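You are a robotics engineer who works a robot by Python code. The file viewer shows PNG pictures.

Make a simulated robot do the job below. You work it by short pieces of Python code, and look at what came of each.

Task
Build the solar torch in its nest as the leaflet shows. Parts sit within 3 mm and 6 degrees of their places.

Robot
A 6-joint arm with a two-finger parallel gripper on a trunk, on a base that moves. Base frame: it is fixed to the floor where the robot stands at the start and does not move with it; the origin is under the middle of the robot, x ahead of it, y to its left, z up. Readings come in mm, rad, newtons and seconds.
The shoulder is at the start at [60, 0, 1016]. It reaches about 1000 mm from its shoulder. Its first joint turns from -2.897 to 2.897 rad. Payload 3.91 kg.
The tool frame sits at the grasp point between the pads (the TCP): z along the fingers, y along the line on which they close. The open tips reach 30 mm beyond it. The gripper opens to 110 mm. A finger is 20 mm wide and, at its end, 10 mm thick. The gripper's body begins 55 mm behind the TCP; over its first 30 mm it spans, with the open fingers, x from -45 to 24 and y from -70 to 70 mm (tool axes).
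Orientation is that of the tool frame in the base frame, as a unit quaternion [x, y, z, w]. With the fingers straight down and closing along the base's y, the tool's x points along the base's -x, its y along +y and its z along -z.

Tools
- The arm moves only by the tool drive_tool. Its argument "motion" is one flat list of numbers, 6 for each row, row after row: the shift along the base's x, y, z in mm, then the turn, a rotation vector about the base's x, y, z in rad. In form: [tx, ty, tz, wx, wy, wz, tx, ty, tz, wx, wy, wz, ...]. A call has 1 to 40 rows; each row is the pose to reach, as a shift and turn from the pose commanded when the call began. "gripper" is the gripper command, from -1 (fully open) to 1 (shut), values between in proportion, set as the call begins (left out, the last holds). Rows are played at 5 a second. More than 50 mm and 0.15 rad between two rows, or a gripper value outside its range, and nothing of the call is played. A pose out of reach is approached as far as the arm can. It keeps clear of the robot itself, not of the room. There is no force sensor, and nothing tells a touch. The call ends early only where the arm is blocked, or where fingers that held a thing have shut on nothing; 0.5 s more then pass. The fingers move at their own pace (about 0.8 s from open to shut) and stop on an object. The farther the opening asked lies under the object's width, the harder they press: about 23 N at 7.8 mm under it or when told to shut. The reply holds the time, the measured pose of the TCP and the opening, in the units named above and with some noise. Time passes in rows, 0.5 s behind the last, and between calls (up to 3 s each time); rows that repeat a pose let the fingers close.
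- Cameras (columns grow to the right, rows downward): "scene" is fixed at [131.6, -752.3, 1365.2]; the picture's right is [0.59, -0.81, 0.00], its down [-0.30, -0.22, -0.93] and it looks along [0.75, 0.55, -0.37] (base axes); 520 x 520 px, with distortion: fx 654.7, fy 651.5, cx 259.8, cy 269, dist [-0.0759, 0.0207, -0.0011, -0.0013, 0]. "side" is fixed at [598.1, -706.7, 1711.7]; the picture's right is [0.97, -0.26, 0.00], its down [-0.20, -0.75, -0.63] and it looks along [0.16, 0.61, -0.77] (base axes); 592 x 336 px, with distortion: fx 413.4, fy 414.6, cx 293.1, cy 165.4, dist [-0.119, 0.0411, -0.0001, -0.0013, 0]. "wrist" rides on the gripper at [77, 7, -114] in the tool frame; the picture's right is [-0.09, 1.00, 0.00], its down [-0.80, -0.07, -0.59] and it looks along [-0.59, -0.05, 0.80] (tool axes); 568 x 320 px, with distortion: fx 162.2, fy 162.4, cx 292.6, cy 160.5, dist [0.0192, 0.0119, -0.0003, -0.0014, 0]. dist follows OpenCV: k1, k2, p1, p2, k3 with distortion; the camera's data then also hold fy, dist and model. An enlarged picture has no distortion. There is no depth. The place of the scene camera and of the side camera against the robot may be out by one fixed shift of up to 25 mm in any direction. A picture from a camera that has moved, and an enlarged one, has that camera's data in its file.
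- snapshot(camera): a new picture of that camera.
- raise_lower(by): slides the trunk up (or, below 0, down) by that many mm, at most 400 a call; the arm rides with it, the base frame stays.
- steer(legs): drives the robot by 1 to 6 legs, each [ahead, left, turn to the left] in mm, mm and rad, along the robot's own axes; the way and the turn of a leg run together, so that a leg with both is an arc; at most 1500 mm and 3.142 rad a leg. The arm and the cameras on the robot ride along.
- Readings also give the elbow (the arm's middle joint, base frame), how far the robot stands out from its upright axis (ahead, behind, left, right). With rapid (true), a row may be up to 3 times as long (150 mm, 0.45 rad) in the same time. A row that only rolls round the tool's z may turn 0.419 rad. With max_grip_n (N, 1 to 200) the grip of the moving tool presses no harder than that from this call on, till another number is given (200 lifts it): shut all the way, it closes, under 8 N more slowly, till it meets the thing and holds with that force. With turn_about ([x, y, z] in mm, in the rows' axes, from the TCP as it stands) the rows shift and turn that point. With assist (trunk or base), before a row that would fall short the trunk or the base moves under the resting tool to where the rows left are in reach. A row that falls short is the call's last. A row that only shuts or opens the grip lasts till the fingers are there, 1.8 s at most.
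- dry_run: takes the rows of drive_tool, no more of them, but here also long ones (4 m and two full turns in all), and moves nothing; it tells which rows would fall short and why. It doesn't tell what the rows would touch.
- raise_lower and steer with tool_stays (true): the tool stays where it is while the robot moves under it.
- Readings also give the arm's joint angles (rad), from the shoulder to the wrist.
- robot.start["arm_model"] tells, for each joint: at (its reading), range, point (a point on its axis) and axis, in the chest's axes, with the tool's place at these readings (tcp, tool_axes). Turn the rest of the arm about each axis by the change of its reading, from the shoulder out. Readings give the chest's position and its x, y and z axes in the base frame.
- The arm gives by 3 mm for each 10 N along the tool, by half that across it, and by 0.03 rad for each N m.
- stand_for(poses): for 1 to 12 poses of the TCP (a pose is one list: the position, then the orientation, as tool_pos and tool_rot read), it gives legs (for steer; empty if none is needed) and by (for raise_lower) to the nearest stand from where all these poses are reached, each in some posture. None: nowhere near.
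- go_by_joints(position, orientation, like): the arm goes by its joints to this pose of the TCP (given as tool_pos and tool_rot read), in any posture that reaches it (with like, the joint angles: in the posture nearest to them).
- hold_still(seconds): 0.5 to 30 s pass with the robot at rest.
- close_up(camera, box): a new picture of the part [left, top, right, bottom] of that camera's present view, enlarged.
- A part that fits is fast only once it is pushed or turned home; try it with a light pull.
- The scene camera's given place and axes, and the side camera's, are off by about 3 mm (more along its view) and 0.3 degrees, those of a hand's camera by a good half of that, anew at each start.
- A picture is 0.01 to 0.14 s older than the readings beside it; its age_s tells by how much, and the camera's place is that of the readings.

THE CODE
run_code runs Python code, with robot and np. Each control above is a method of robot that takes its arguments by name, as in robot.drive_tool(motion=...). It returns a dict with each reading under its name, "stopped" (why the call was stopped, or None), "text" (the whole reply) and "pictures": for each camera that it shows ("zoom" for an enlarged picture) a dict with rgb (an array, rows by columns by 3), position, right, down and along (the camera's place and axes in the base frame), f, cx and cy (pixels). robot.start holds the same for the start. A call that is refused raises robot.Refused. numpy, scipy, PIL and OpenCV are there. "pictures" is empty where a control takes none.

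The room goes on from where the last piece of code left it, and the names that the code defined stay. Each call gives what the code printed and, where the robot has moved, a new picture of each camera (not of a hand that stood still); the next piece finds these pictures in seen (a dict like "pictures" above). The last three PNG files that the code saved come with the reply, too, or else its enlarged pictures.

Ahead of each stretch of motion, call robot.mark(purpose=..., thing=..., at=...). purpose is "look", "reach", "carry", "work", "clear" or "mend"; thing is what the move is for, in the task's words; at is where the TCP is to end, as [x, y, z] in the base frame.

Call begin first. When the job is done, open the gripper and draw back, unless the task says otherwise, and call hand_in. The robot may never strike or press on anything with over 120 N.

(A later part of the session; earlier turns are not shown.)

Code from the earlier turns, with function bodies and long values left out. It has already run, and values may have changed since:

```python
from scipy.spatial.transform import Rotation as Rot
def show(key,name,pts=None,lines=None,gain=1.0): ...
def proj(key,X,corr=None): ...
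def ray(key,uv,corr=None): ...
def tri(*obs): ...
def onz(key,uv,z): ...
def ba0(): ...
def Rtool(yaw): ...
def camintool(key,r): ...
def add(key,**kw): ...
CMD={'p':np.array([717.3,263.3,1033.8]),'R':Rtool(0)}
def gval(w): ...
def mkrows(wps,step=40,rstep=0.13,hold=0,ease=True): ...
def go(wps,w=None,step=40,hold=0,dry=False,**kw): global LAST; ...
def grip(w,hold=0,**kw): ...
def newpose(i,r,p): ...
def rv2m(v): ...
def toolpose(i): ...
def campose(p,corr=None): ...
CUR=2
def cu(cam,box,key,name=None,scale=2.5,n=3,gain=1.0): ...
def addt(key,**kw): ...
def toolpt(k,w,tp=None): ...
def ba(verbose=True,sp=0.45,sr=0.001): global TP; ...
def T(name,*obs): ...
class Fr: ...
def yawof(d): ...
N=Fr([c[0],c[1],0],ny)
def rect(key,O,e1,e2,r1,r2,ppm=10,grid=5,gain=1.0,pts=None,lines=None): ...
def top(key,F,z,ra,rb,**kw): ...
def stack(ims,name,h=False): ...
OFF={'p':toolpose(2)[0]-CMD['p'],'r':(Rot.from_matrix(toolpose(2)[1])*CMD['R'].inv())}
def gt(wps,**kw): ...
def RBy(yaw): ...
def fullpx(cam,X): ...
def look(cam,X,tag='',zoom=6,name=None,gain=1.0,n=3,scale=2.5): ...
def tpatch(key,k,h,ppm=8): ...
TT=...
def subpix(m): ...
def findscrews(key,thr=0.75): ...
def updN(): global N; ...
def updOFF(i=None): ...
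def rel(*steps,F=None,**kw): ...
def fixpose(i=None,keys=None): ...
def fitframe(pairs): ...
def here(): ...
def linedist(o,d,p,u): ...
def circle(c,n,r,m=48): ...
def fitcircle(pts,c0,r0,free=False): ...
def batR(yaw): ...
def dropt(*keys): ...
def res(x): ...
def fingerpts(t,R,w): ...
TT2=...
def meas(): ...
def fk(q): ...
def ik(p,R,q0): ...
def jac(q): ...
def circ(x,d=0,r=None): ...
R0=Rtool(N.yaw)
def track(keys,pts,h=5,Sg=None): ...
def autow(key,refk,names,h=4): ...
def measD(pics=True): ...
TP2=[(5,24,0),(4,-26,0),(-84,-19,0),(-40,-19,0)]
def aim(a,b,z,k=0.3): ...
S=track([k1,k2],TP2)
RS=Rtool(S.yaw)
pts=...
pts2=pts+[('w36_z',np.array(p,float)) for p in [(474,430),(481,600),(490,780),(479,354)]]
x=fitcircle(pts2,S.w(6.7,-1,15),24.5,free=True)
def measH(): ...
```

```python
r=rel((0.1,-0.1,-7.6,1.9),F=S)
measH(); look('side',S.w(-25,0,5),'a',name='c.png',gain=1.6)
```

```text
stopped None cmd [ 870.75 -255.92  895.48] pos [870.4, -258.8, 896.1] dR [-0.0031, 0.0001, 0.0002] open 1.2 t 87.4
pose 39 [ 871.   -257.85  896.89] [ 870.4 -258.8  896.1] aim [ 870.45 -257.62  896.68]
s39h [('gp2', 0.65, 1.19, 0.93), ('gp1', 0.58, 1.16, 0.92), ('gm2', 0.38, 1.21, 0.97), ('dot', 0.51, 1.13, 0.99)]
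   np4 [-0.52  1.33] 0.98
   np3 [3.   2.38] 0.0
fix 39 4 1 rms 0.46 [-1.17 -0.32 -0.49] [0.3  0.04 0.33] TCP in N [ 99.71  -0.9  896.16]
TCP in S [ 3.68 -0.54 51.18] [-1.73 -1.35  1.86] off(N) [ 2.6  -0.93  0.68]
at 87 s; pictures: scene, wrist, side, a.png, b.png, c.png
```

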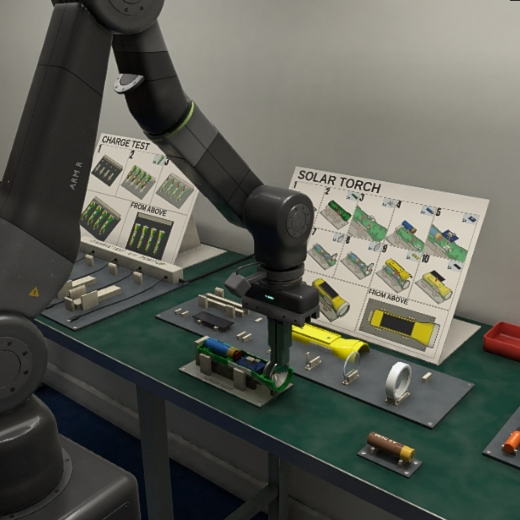

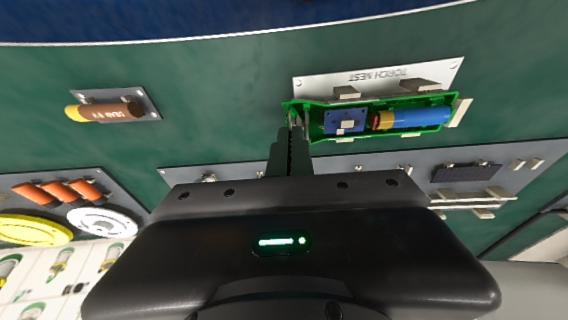

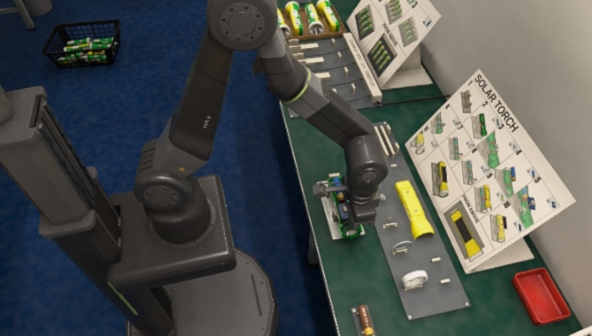

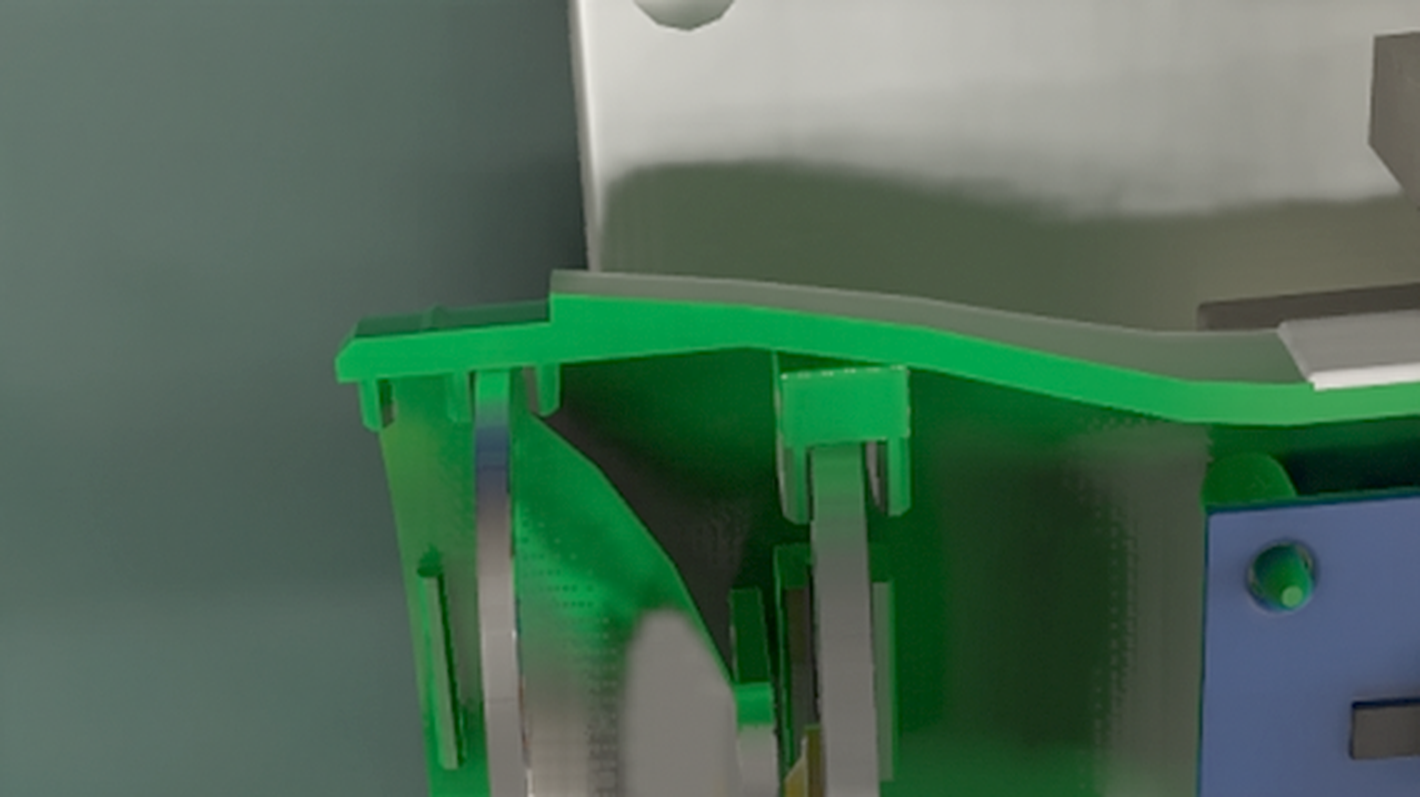

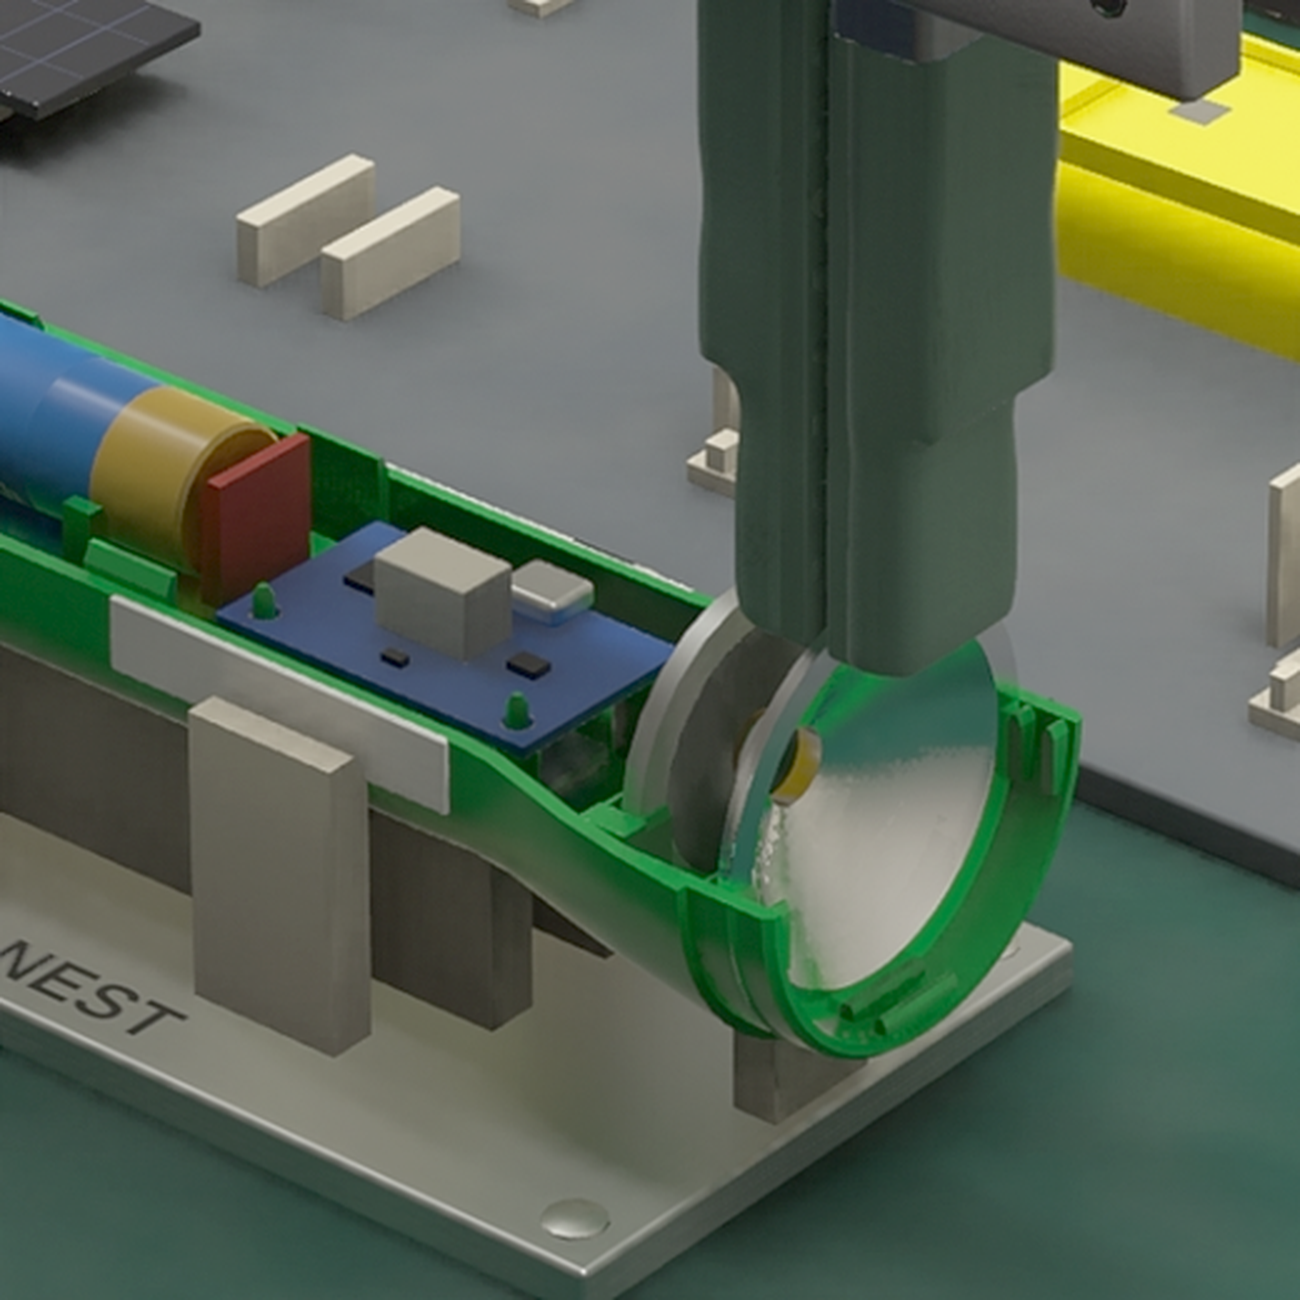

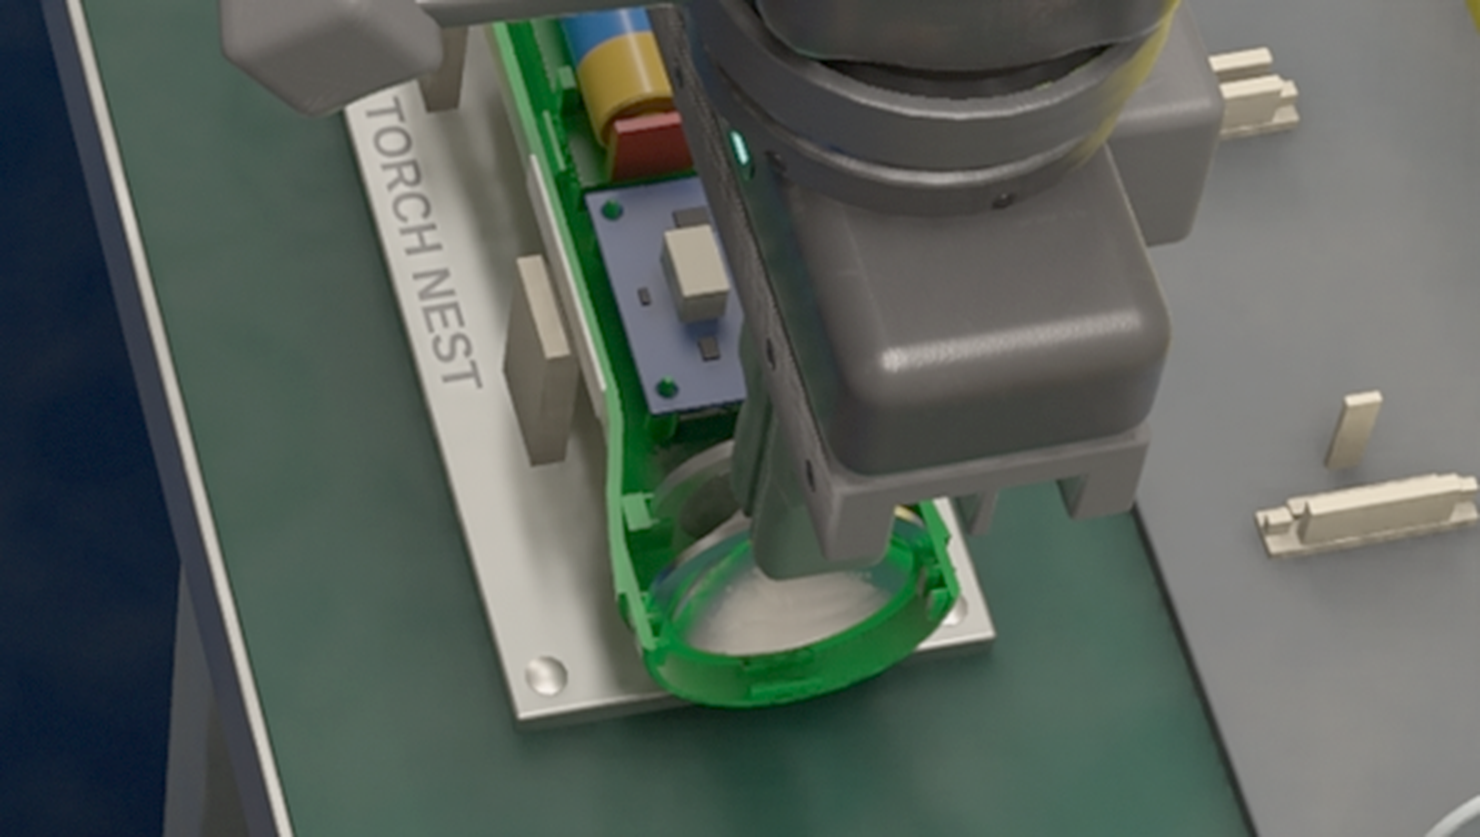

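```python
robot.mark(purpose='clear',thing='reflector',at=S.w(3.5,0,66).tolist())
r=grip(13.5)
look('scene',S.w(-25,0,5),'o',name='a.png',gain=1.6)
cu('wrist',[265,85,365,142],'w%d_o'%CUR,'b.png',gain=1.6)
look('scene',N.w(160.9,110.9,835),'l',name='c.png',gain=1.3);look('side',N.w(160.9,110.9,835),'l')
```

```text
stopped None cmd [ 870.75 -255.92  895.48] pos [870.1, -258.5, 896.0] dR [-0.001, 0.002, 0.0002] open 13.5 t 88.4
at 88 s; pictures: scene, wrist, side, a.png, b.png, c.png
```

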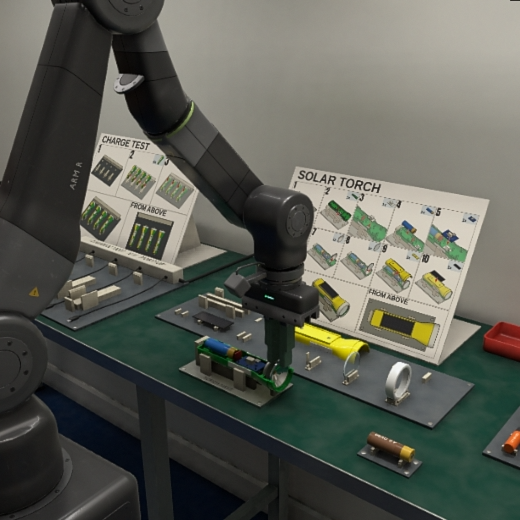

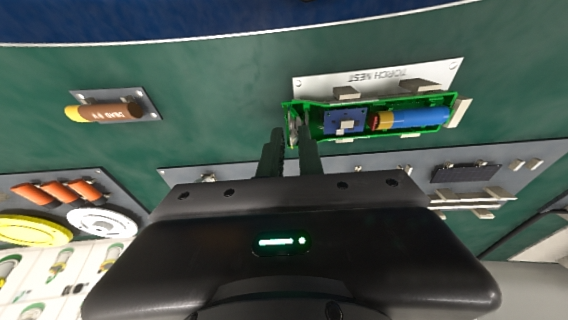

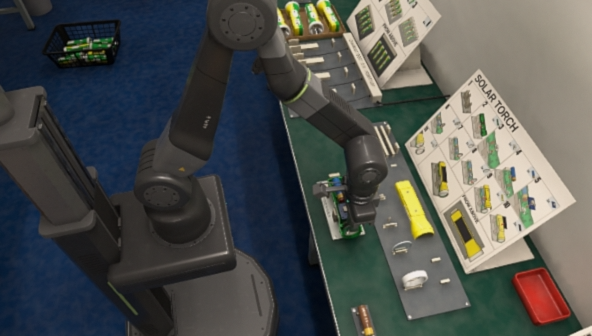

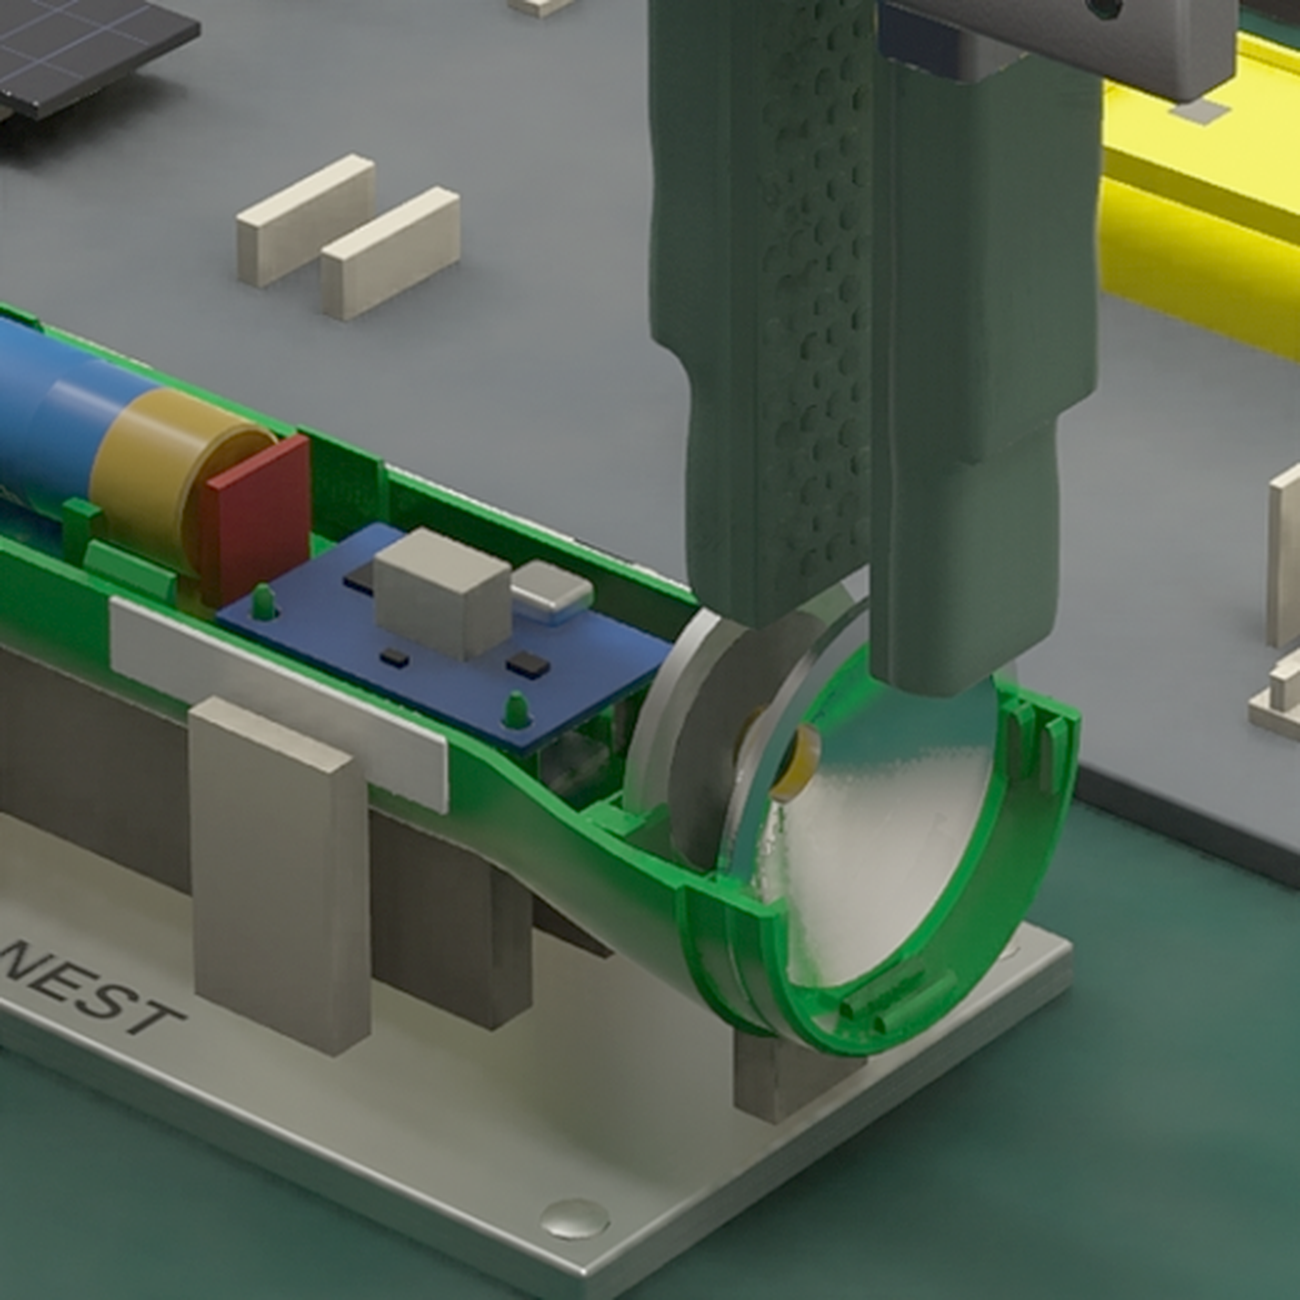

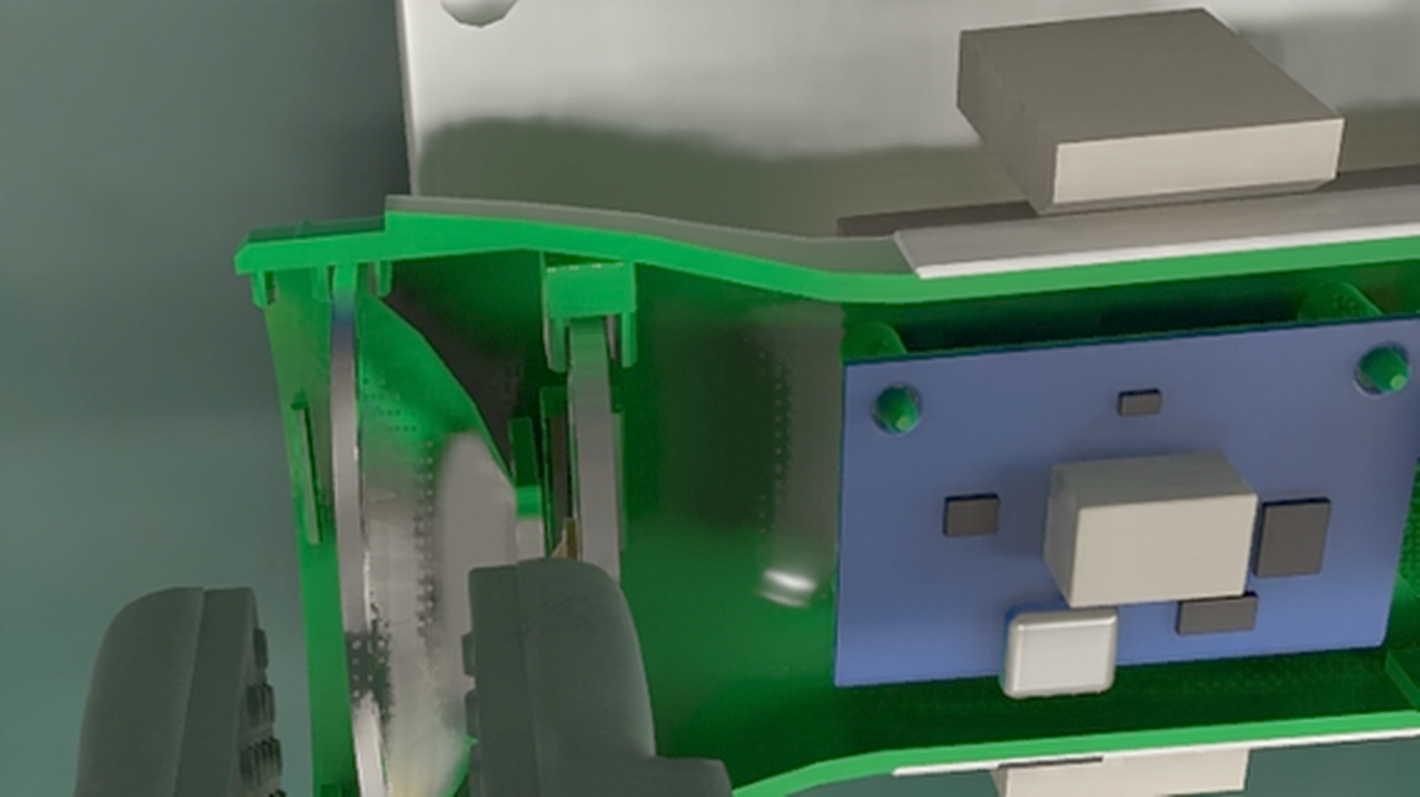

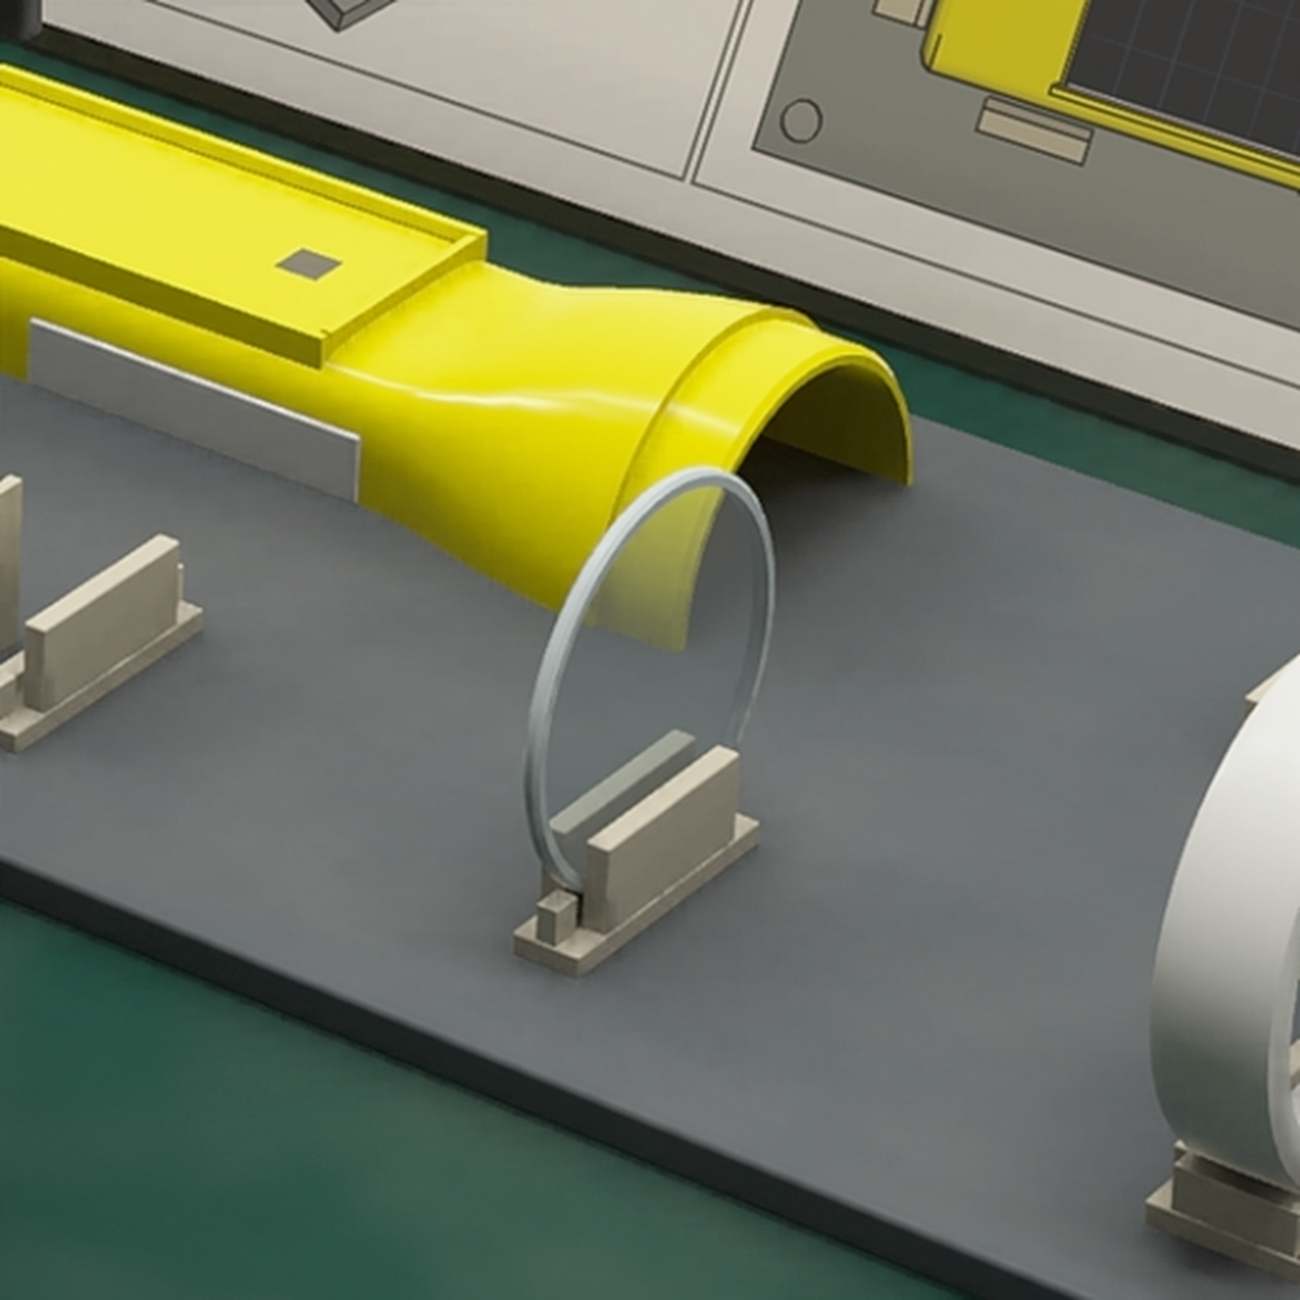

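```python
MO=N.R@np.array([2.1,-0.3,1.1])
robot.mark(purpose='reach',thing='lens',at=N.w(160.9,110.7,883.6).tolist())
p0=CMD['p'].copy(); tg=N.w(160.6,110.7,884.5)-MO; Rc=OFF['r'].inv()*R0
r=go([(p0+[0,0,9],None,9),(p0+[0,0,13]+N.R@[8,14,0],None,18),(tg+[0,0,16]+N.R@[-8,-14,0],Rc,32),(tg+[0,0,10],Rc,18),(tg,Rc,6)])
meas()
cu('wrist',[230,90,350,158],'w%d_a'%CUR,'a.png',gain=1.3)
look('scene',N.w(160.9,110.9,840),'l',name='b.png',gain=1.3);look('side',N.w(160.9,110.9,835),'l')
look('scene',S.w(-25,0,5),'a',name='c.png',gain=1.6); look('side',S.w(-25,0,5),'a')
```

```text
stopped None cmd [ 977.52 -324.36  883.4 ] pos [977.1, -326.3, 886.9] dR [-0.001, 0.002, -0.0023] open 13.5 t 91.1
pose 40 [ 977.38 -326.01  886.08] [ 977.1 -326.3  886.9] aim [ 977.22 -326.06  884.6 ]
s40h [('gp2', -0.19, 0.59, 0.94), ('gp1', -0.26, 0.59, 0.94), ('gm1', -0.35, 0.59, 0.96), ('gm2', -0.42, 0.6, 0.96), ('dot', -0.35, 0.56, 0.99)]
d40h [('gp1', -0.67, 0.36, 0.95), ('gm1', -0.64, 0.51, 0.97), ('gm2', -0.62, 0.61, 0.97), ('dot', -0.44, 1.11, 0.79)]
fix 40 9 0 rms 0.78 [-0.11 -0.4  -0.53] [ 0.58 -0.25  0.74] TCP in N [160.66 110.81 885.8 ]
at 91 s; pictures: scene, wrist, side, a.png, b.png, c.png
```

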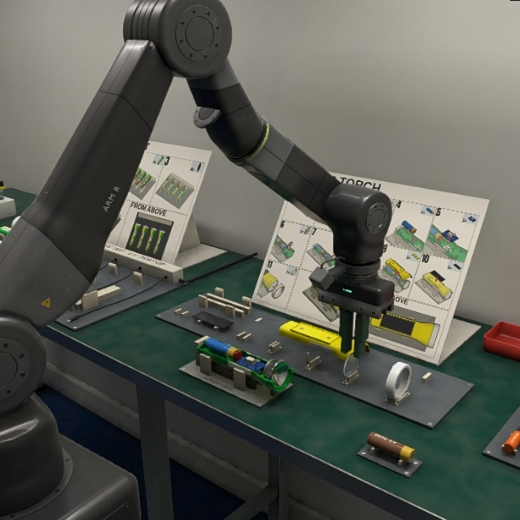

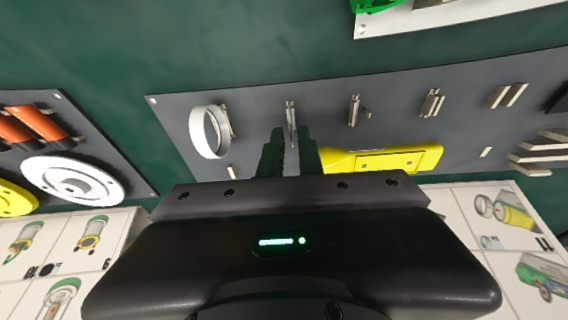

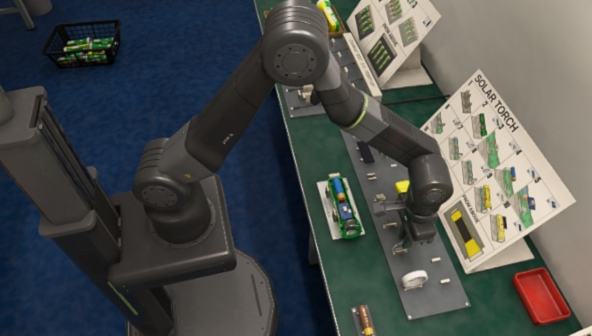

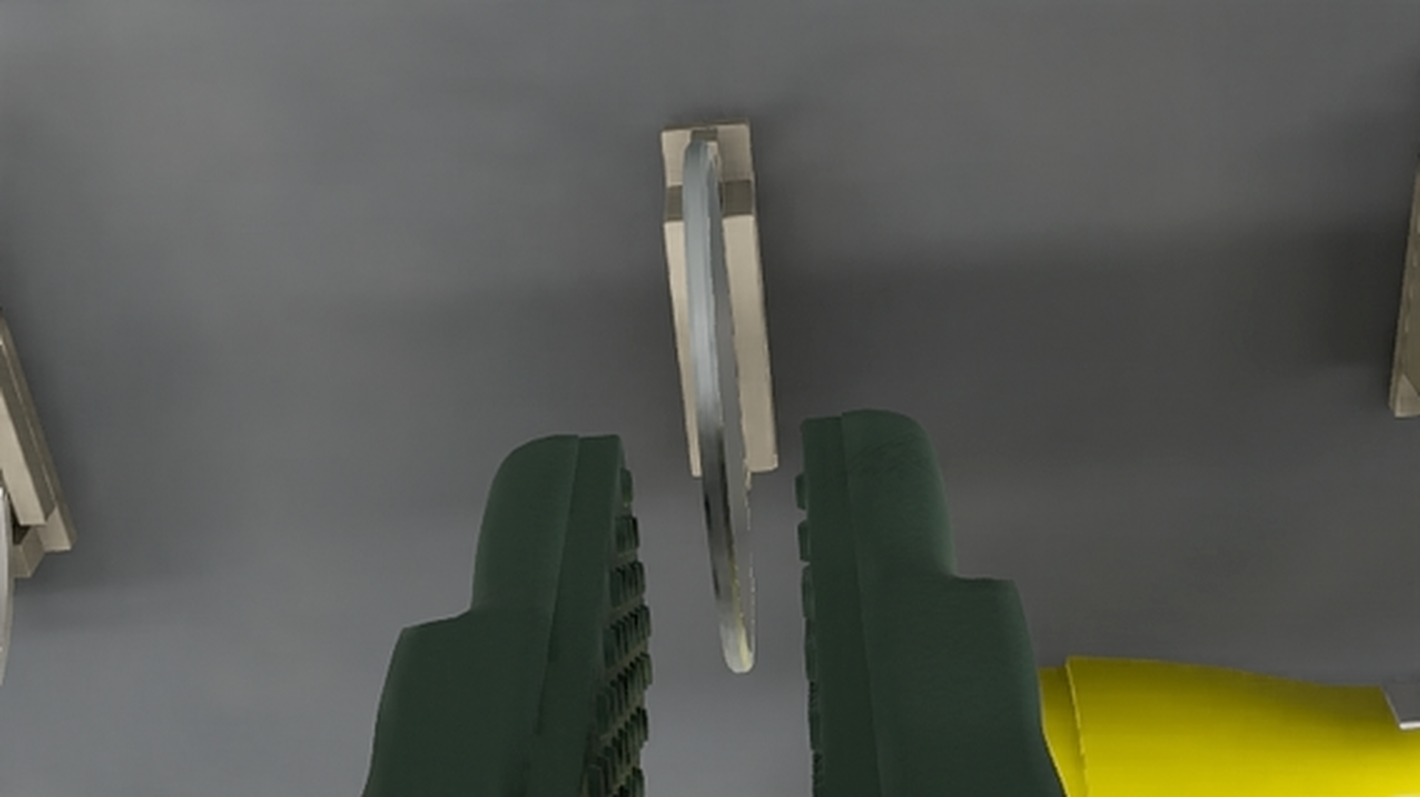

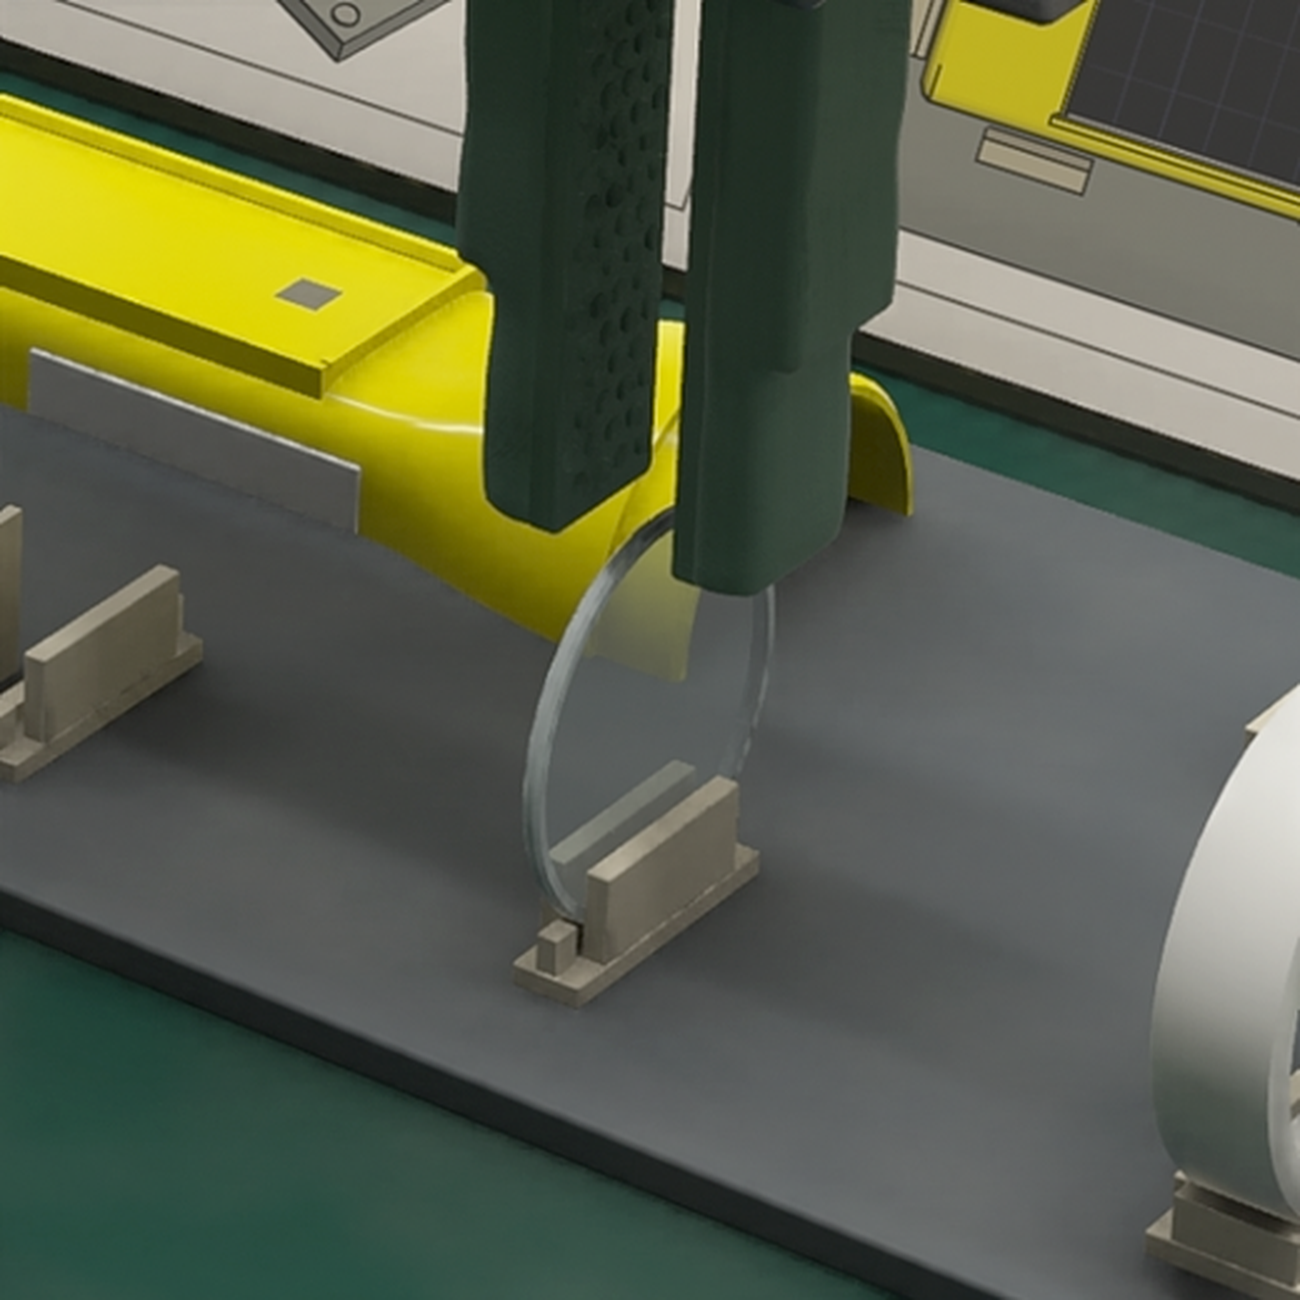

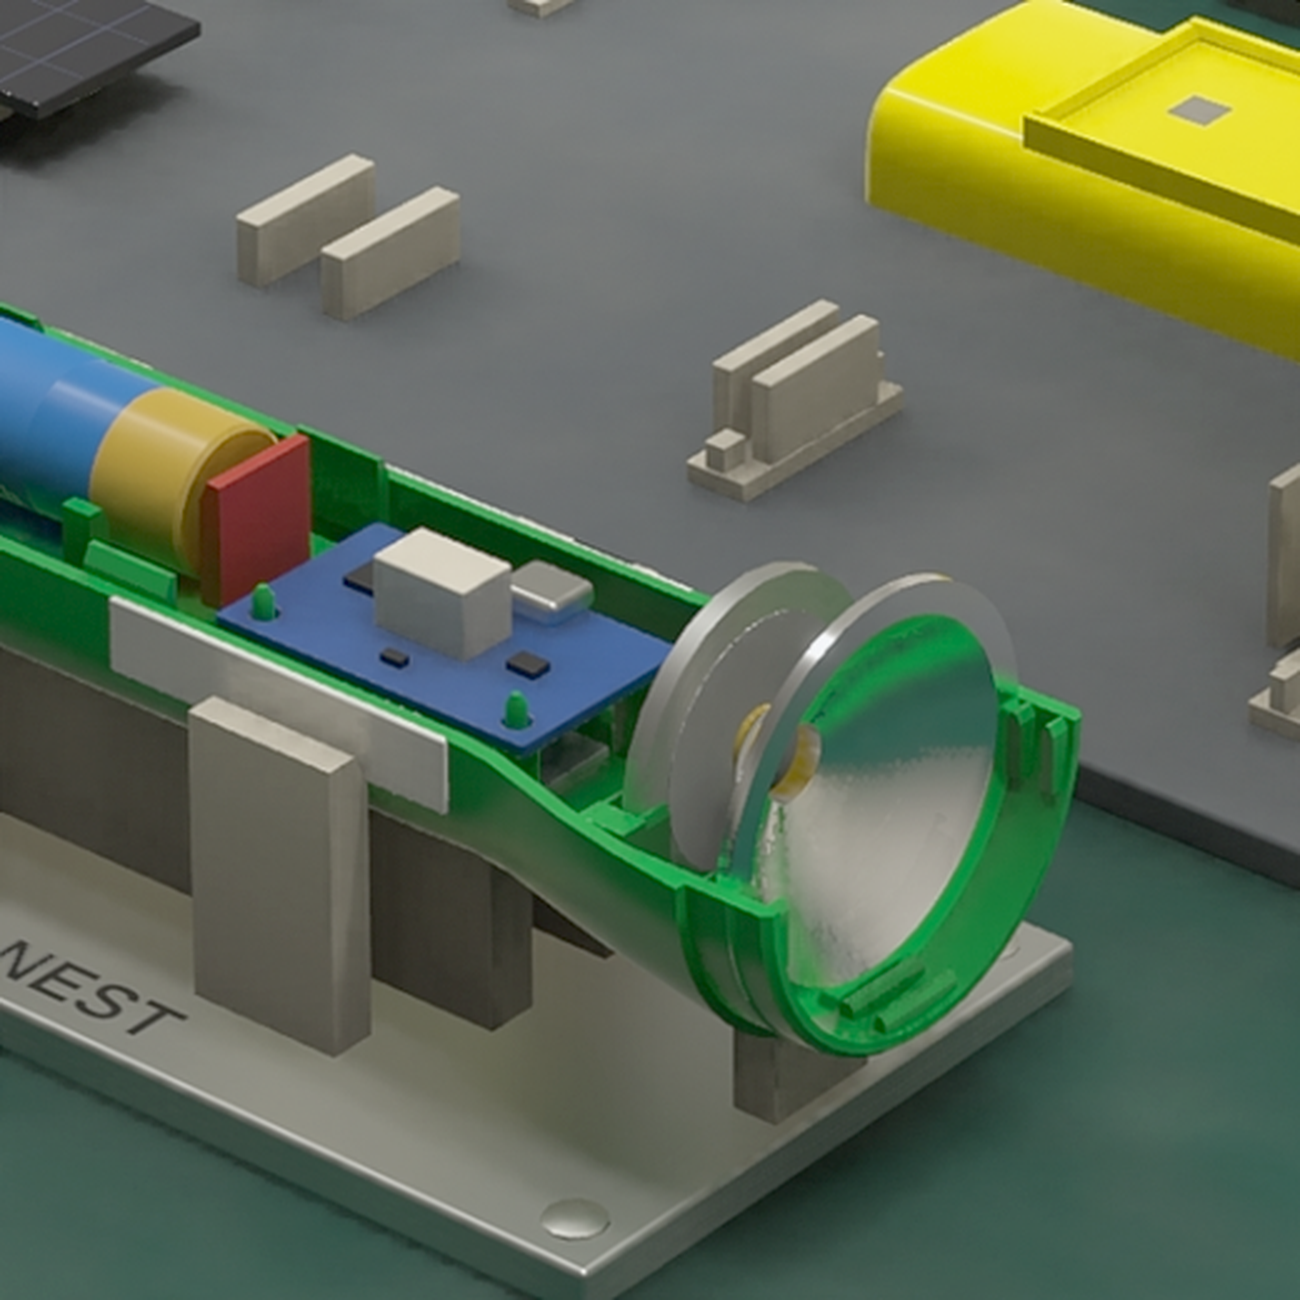

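```python
S=track(['s40a','d40a'],TP2); print(N.l(S.w(0,0,0)),np.degrees(S.yaw-N.yaw))
pts=[('s40a',np.array(p,float)) for p in [(935,577),(990,600),(1015,660),(880,592),(800,680),(745,810),(960,900),(880,1000)]]
x=fitcircle(pts[:6],S.w(4.3,0,0),24.1); print(S.l(x[:3]))
n=S.R[:,0]
show('s40a','a.png',lines=[circle(S.w(4.3,0,-0.3),n,24.2,90),circle(S.w(4.3,0,-0.3),n,20.4,90)],gain=1.5)
show('d40a','b.png',lines=[circle(S.w(4.3,0,-0.3),n,24.2,90),circle(S.w(4.3,0,-0.3),n,20.4,90)],gain=1.5)
pl=[('s39l',np.array(p,float)) for p in [(703,467),(773,580),(528,780),(603,542),(548,860),(750,710)]]+[('w40_a',np.array(p,float)) for p in [(697,140),(740,672),(700,300),(715,500)]]
xl=fitcircle(pl,N.w(160.9,110.9,832.4),24.4,free=True)
show('d39l','c.png',lines=[circle(xl[:3],N.R@np.array([1,xl[4],xl[5]]),xl[3],90)],gain=1.5)
```

```text
s40a (5, 24, 0) [-0.52  0.06] 0.68
   s40a (4, -26, 0) [-0.51  0.01] 0.7
   s40a (-84, -19, 0) [-0.53  0.04] 0.97
   s40a (-40, -19, 0) [-0.48  0.01] 0.77
   d40a (5, 24, 0) [-0.28 -0.09] 0.44
   d40a (4, -26, 0) [-0.33 -0.07] 0.86
   d40a (-84, -19, 0) [-0.53  0.05] 0.96
   d40a (-40, -19, 0) [-0.55  0.03] 0.87
frame in N [ 95.56  -0.39 844.98] -0.19471876268896615 res 0.16068991158550716
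[ 95.56  -0.39 844.98] -0.19471876268896615
circle [ 496.3  -508.1  1226.31] r 6.41 tilt [-0.01  0.01] res 1.9
[ 402.46 -506.35  381.33]
circle [160.94 110.86 832.77] r 24.36 tilt [-0.57  0.56] res 1.4
at 91 s; pictures: a.png, b.png, c.png
```

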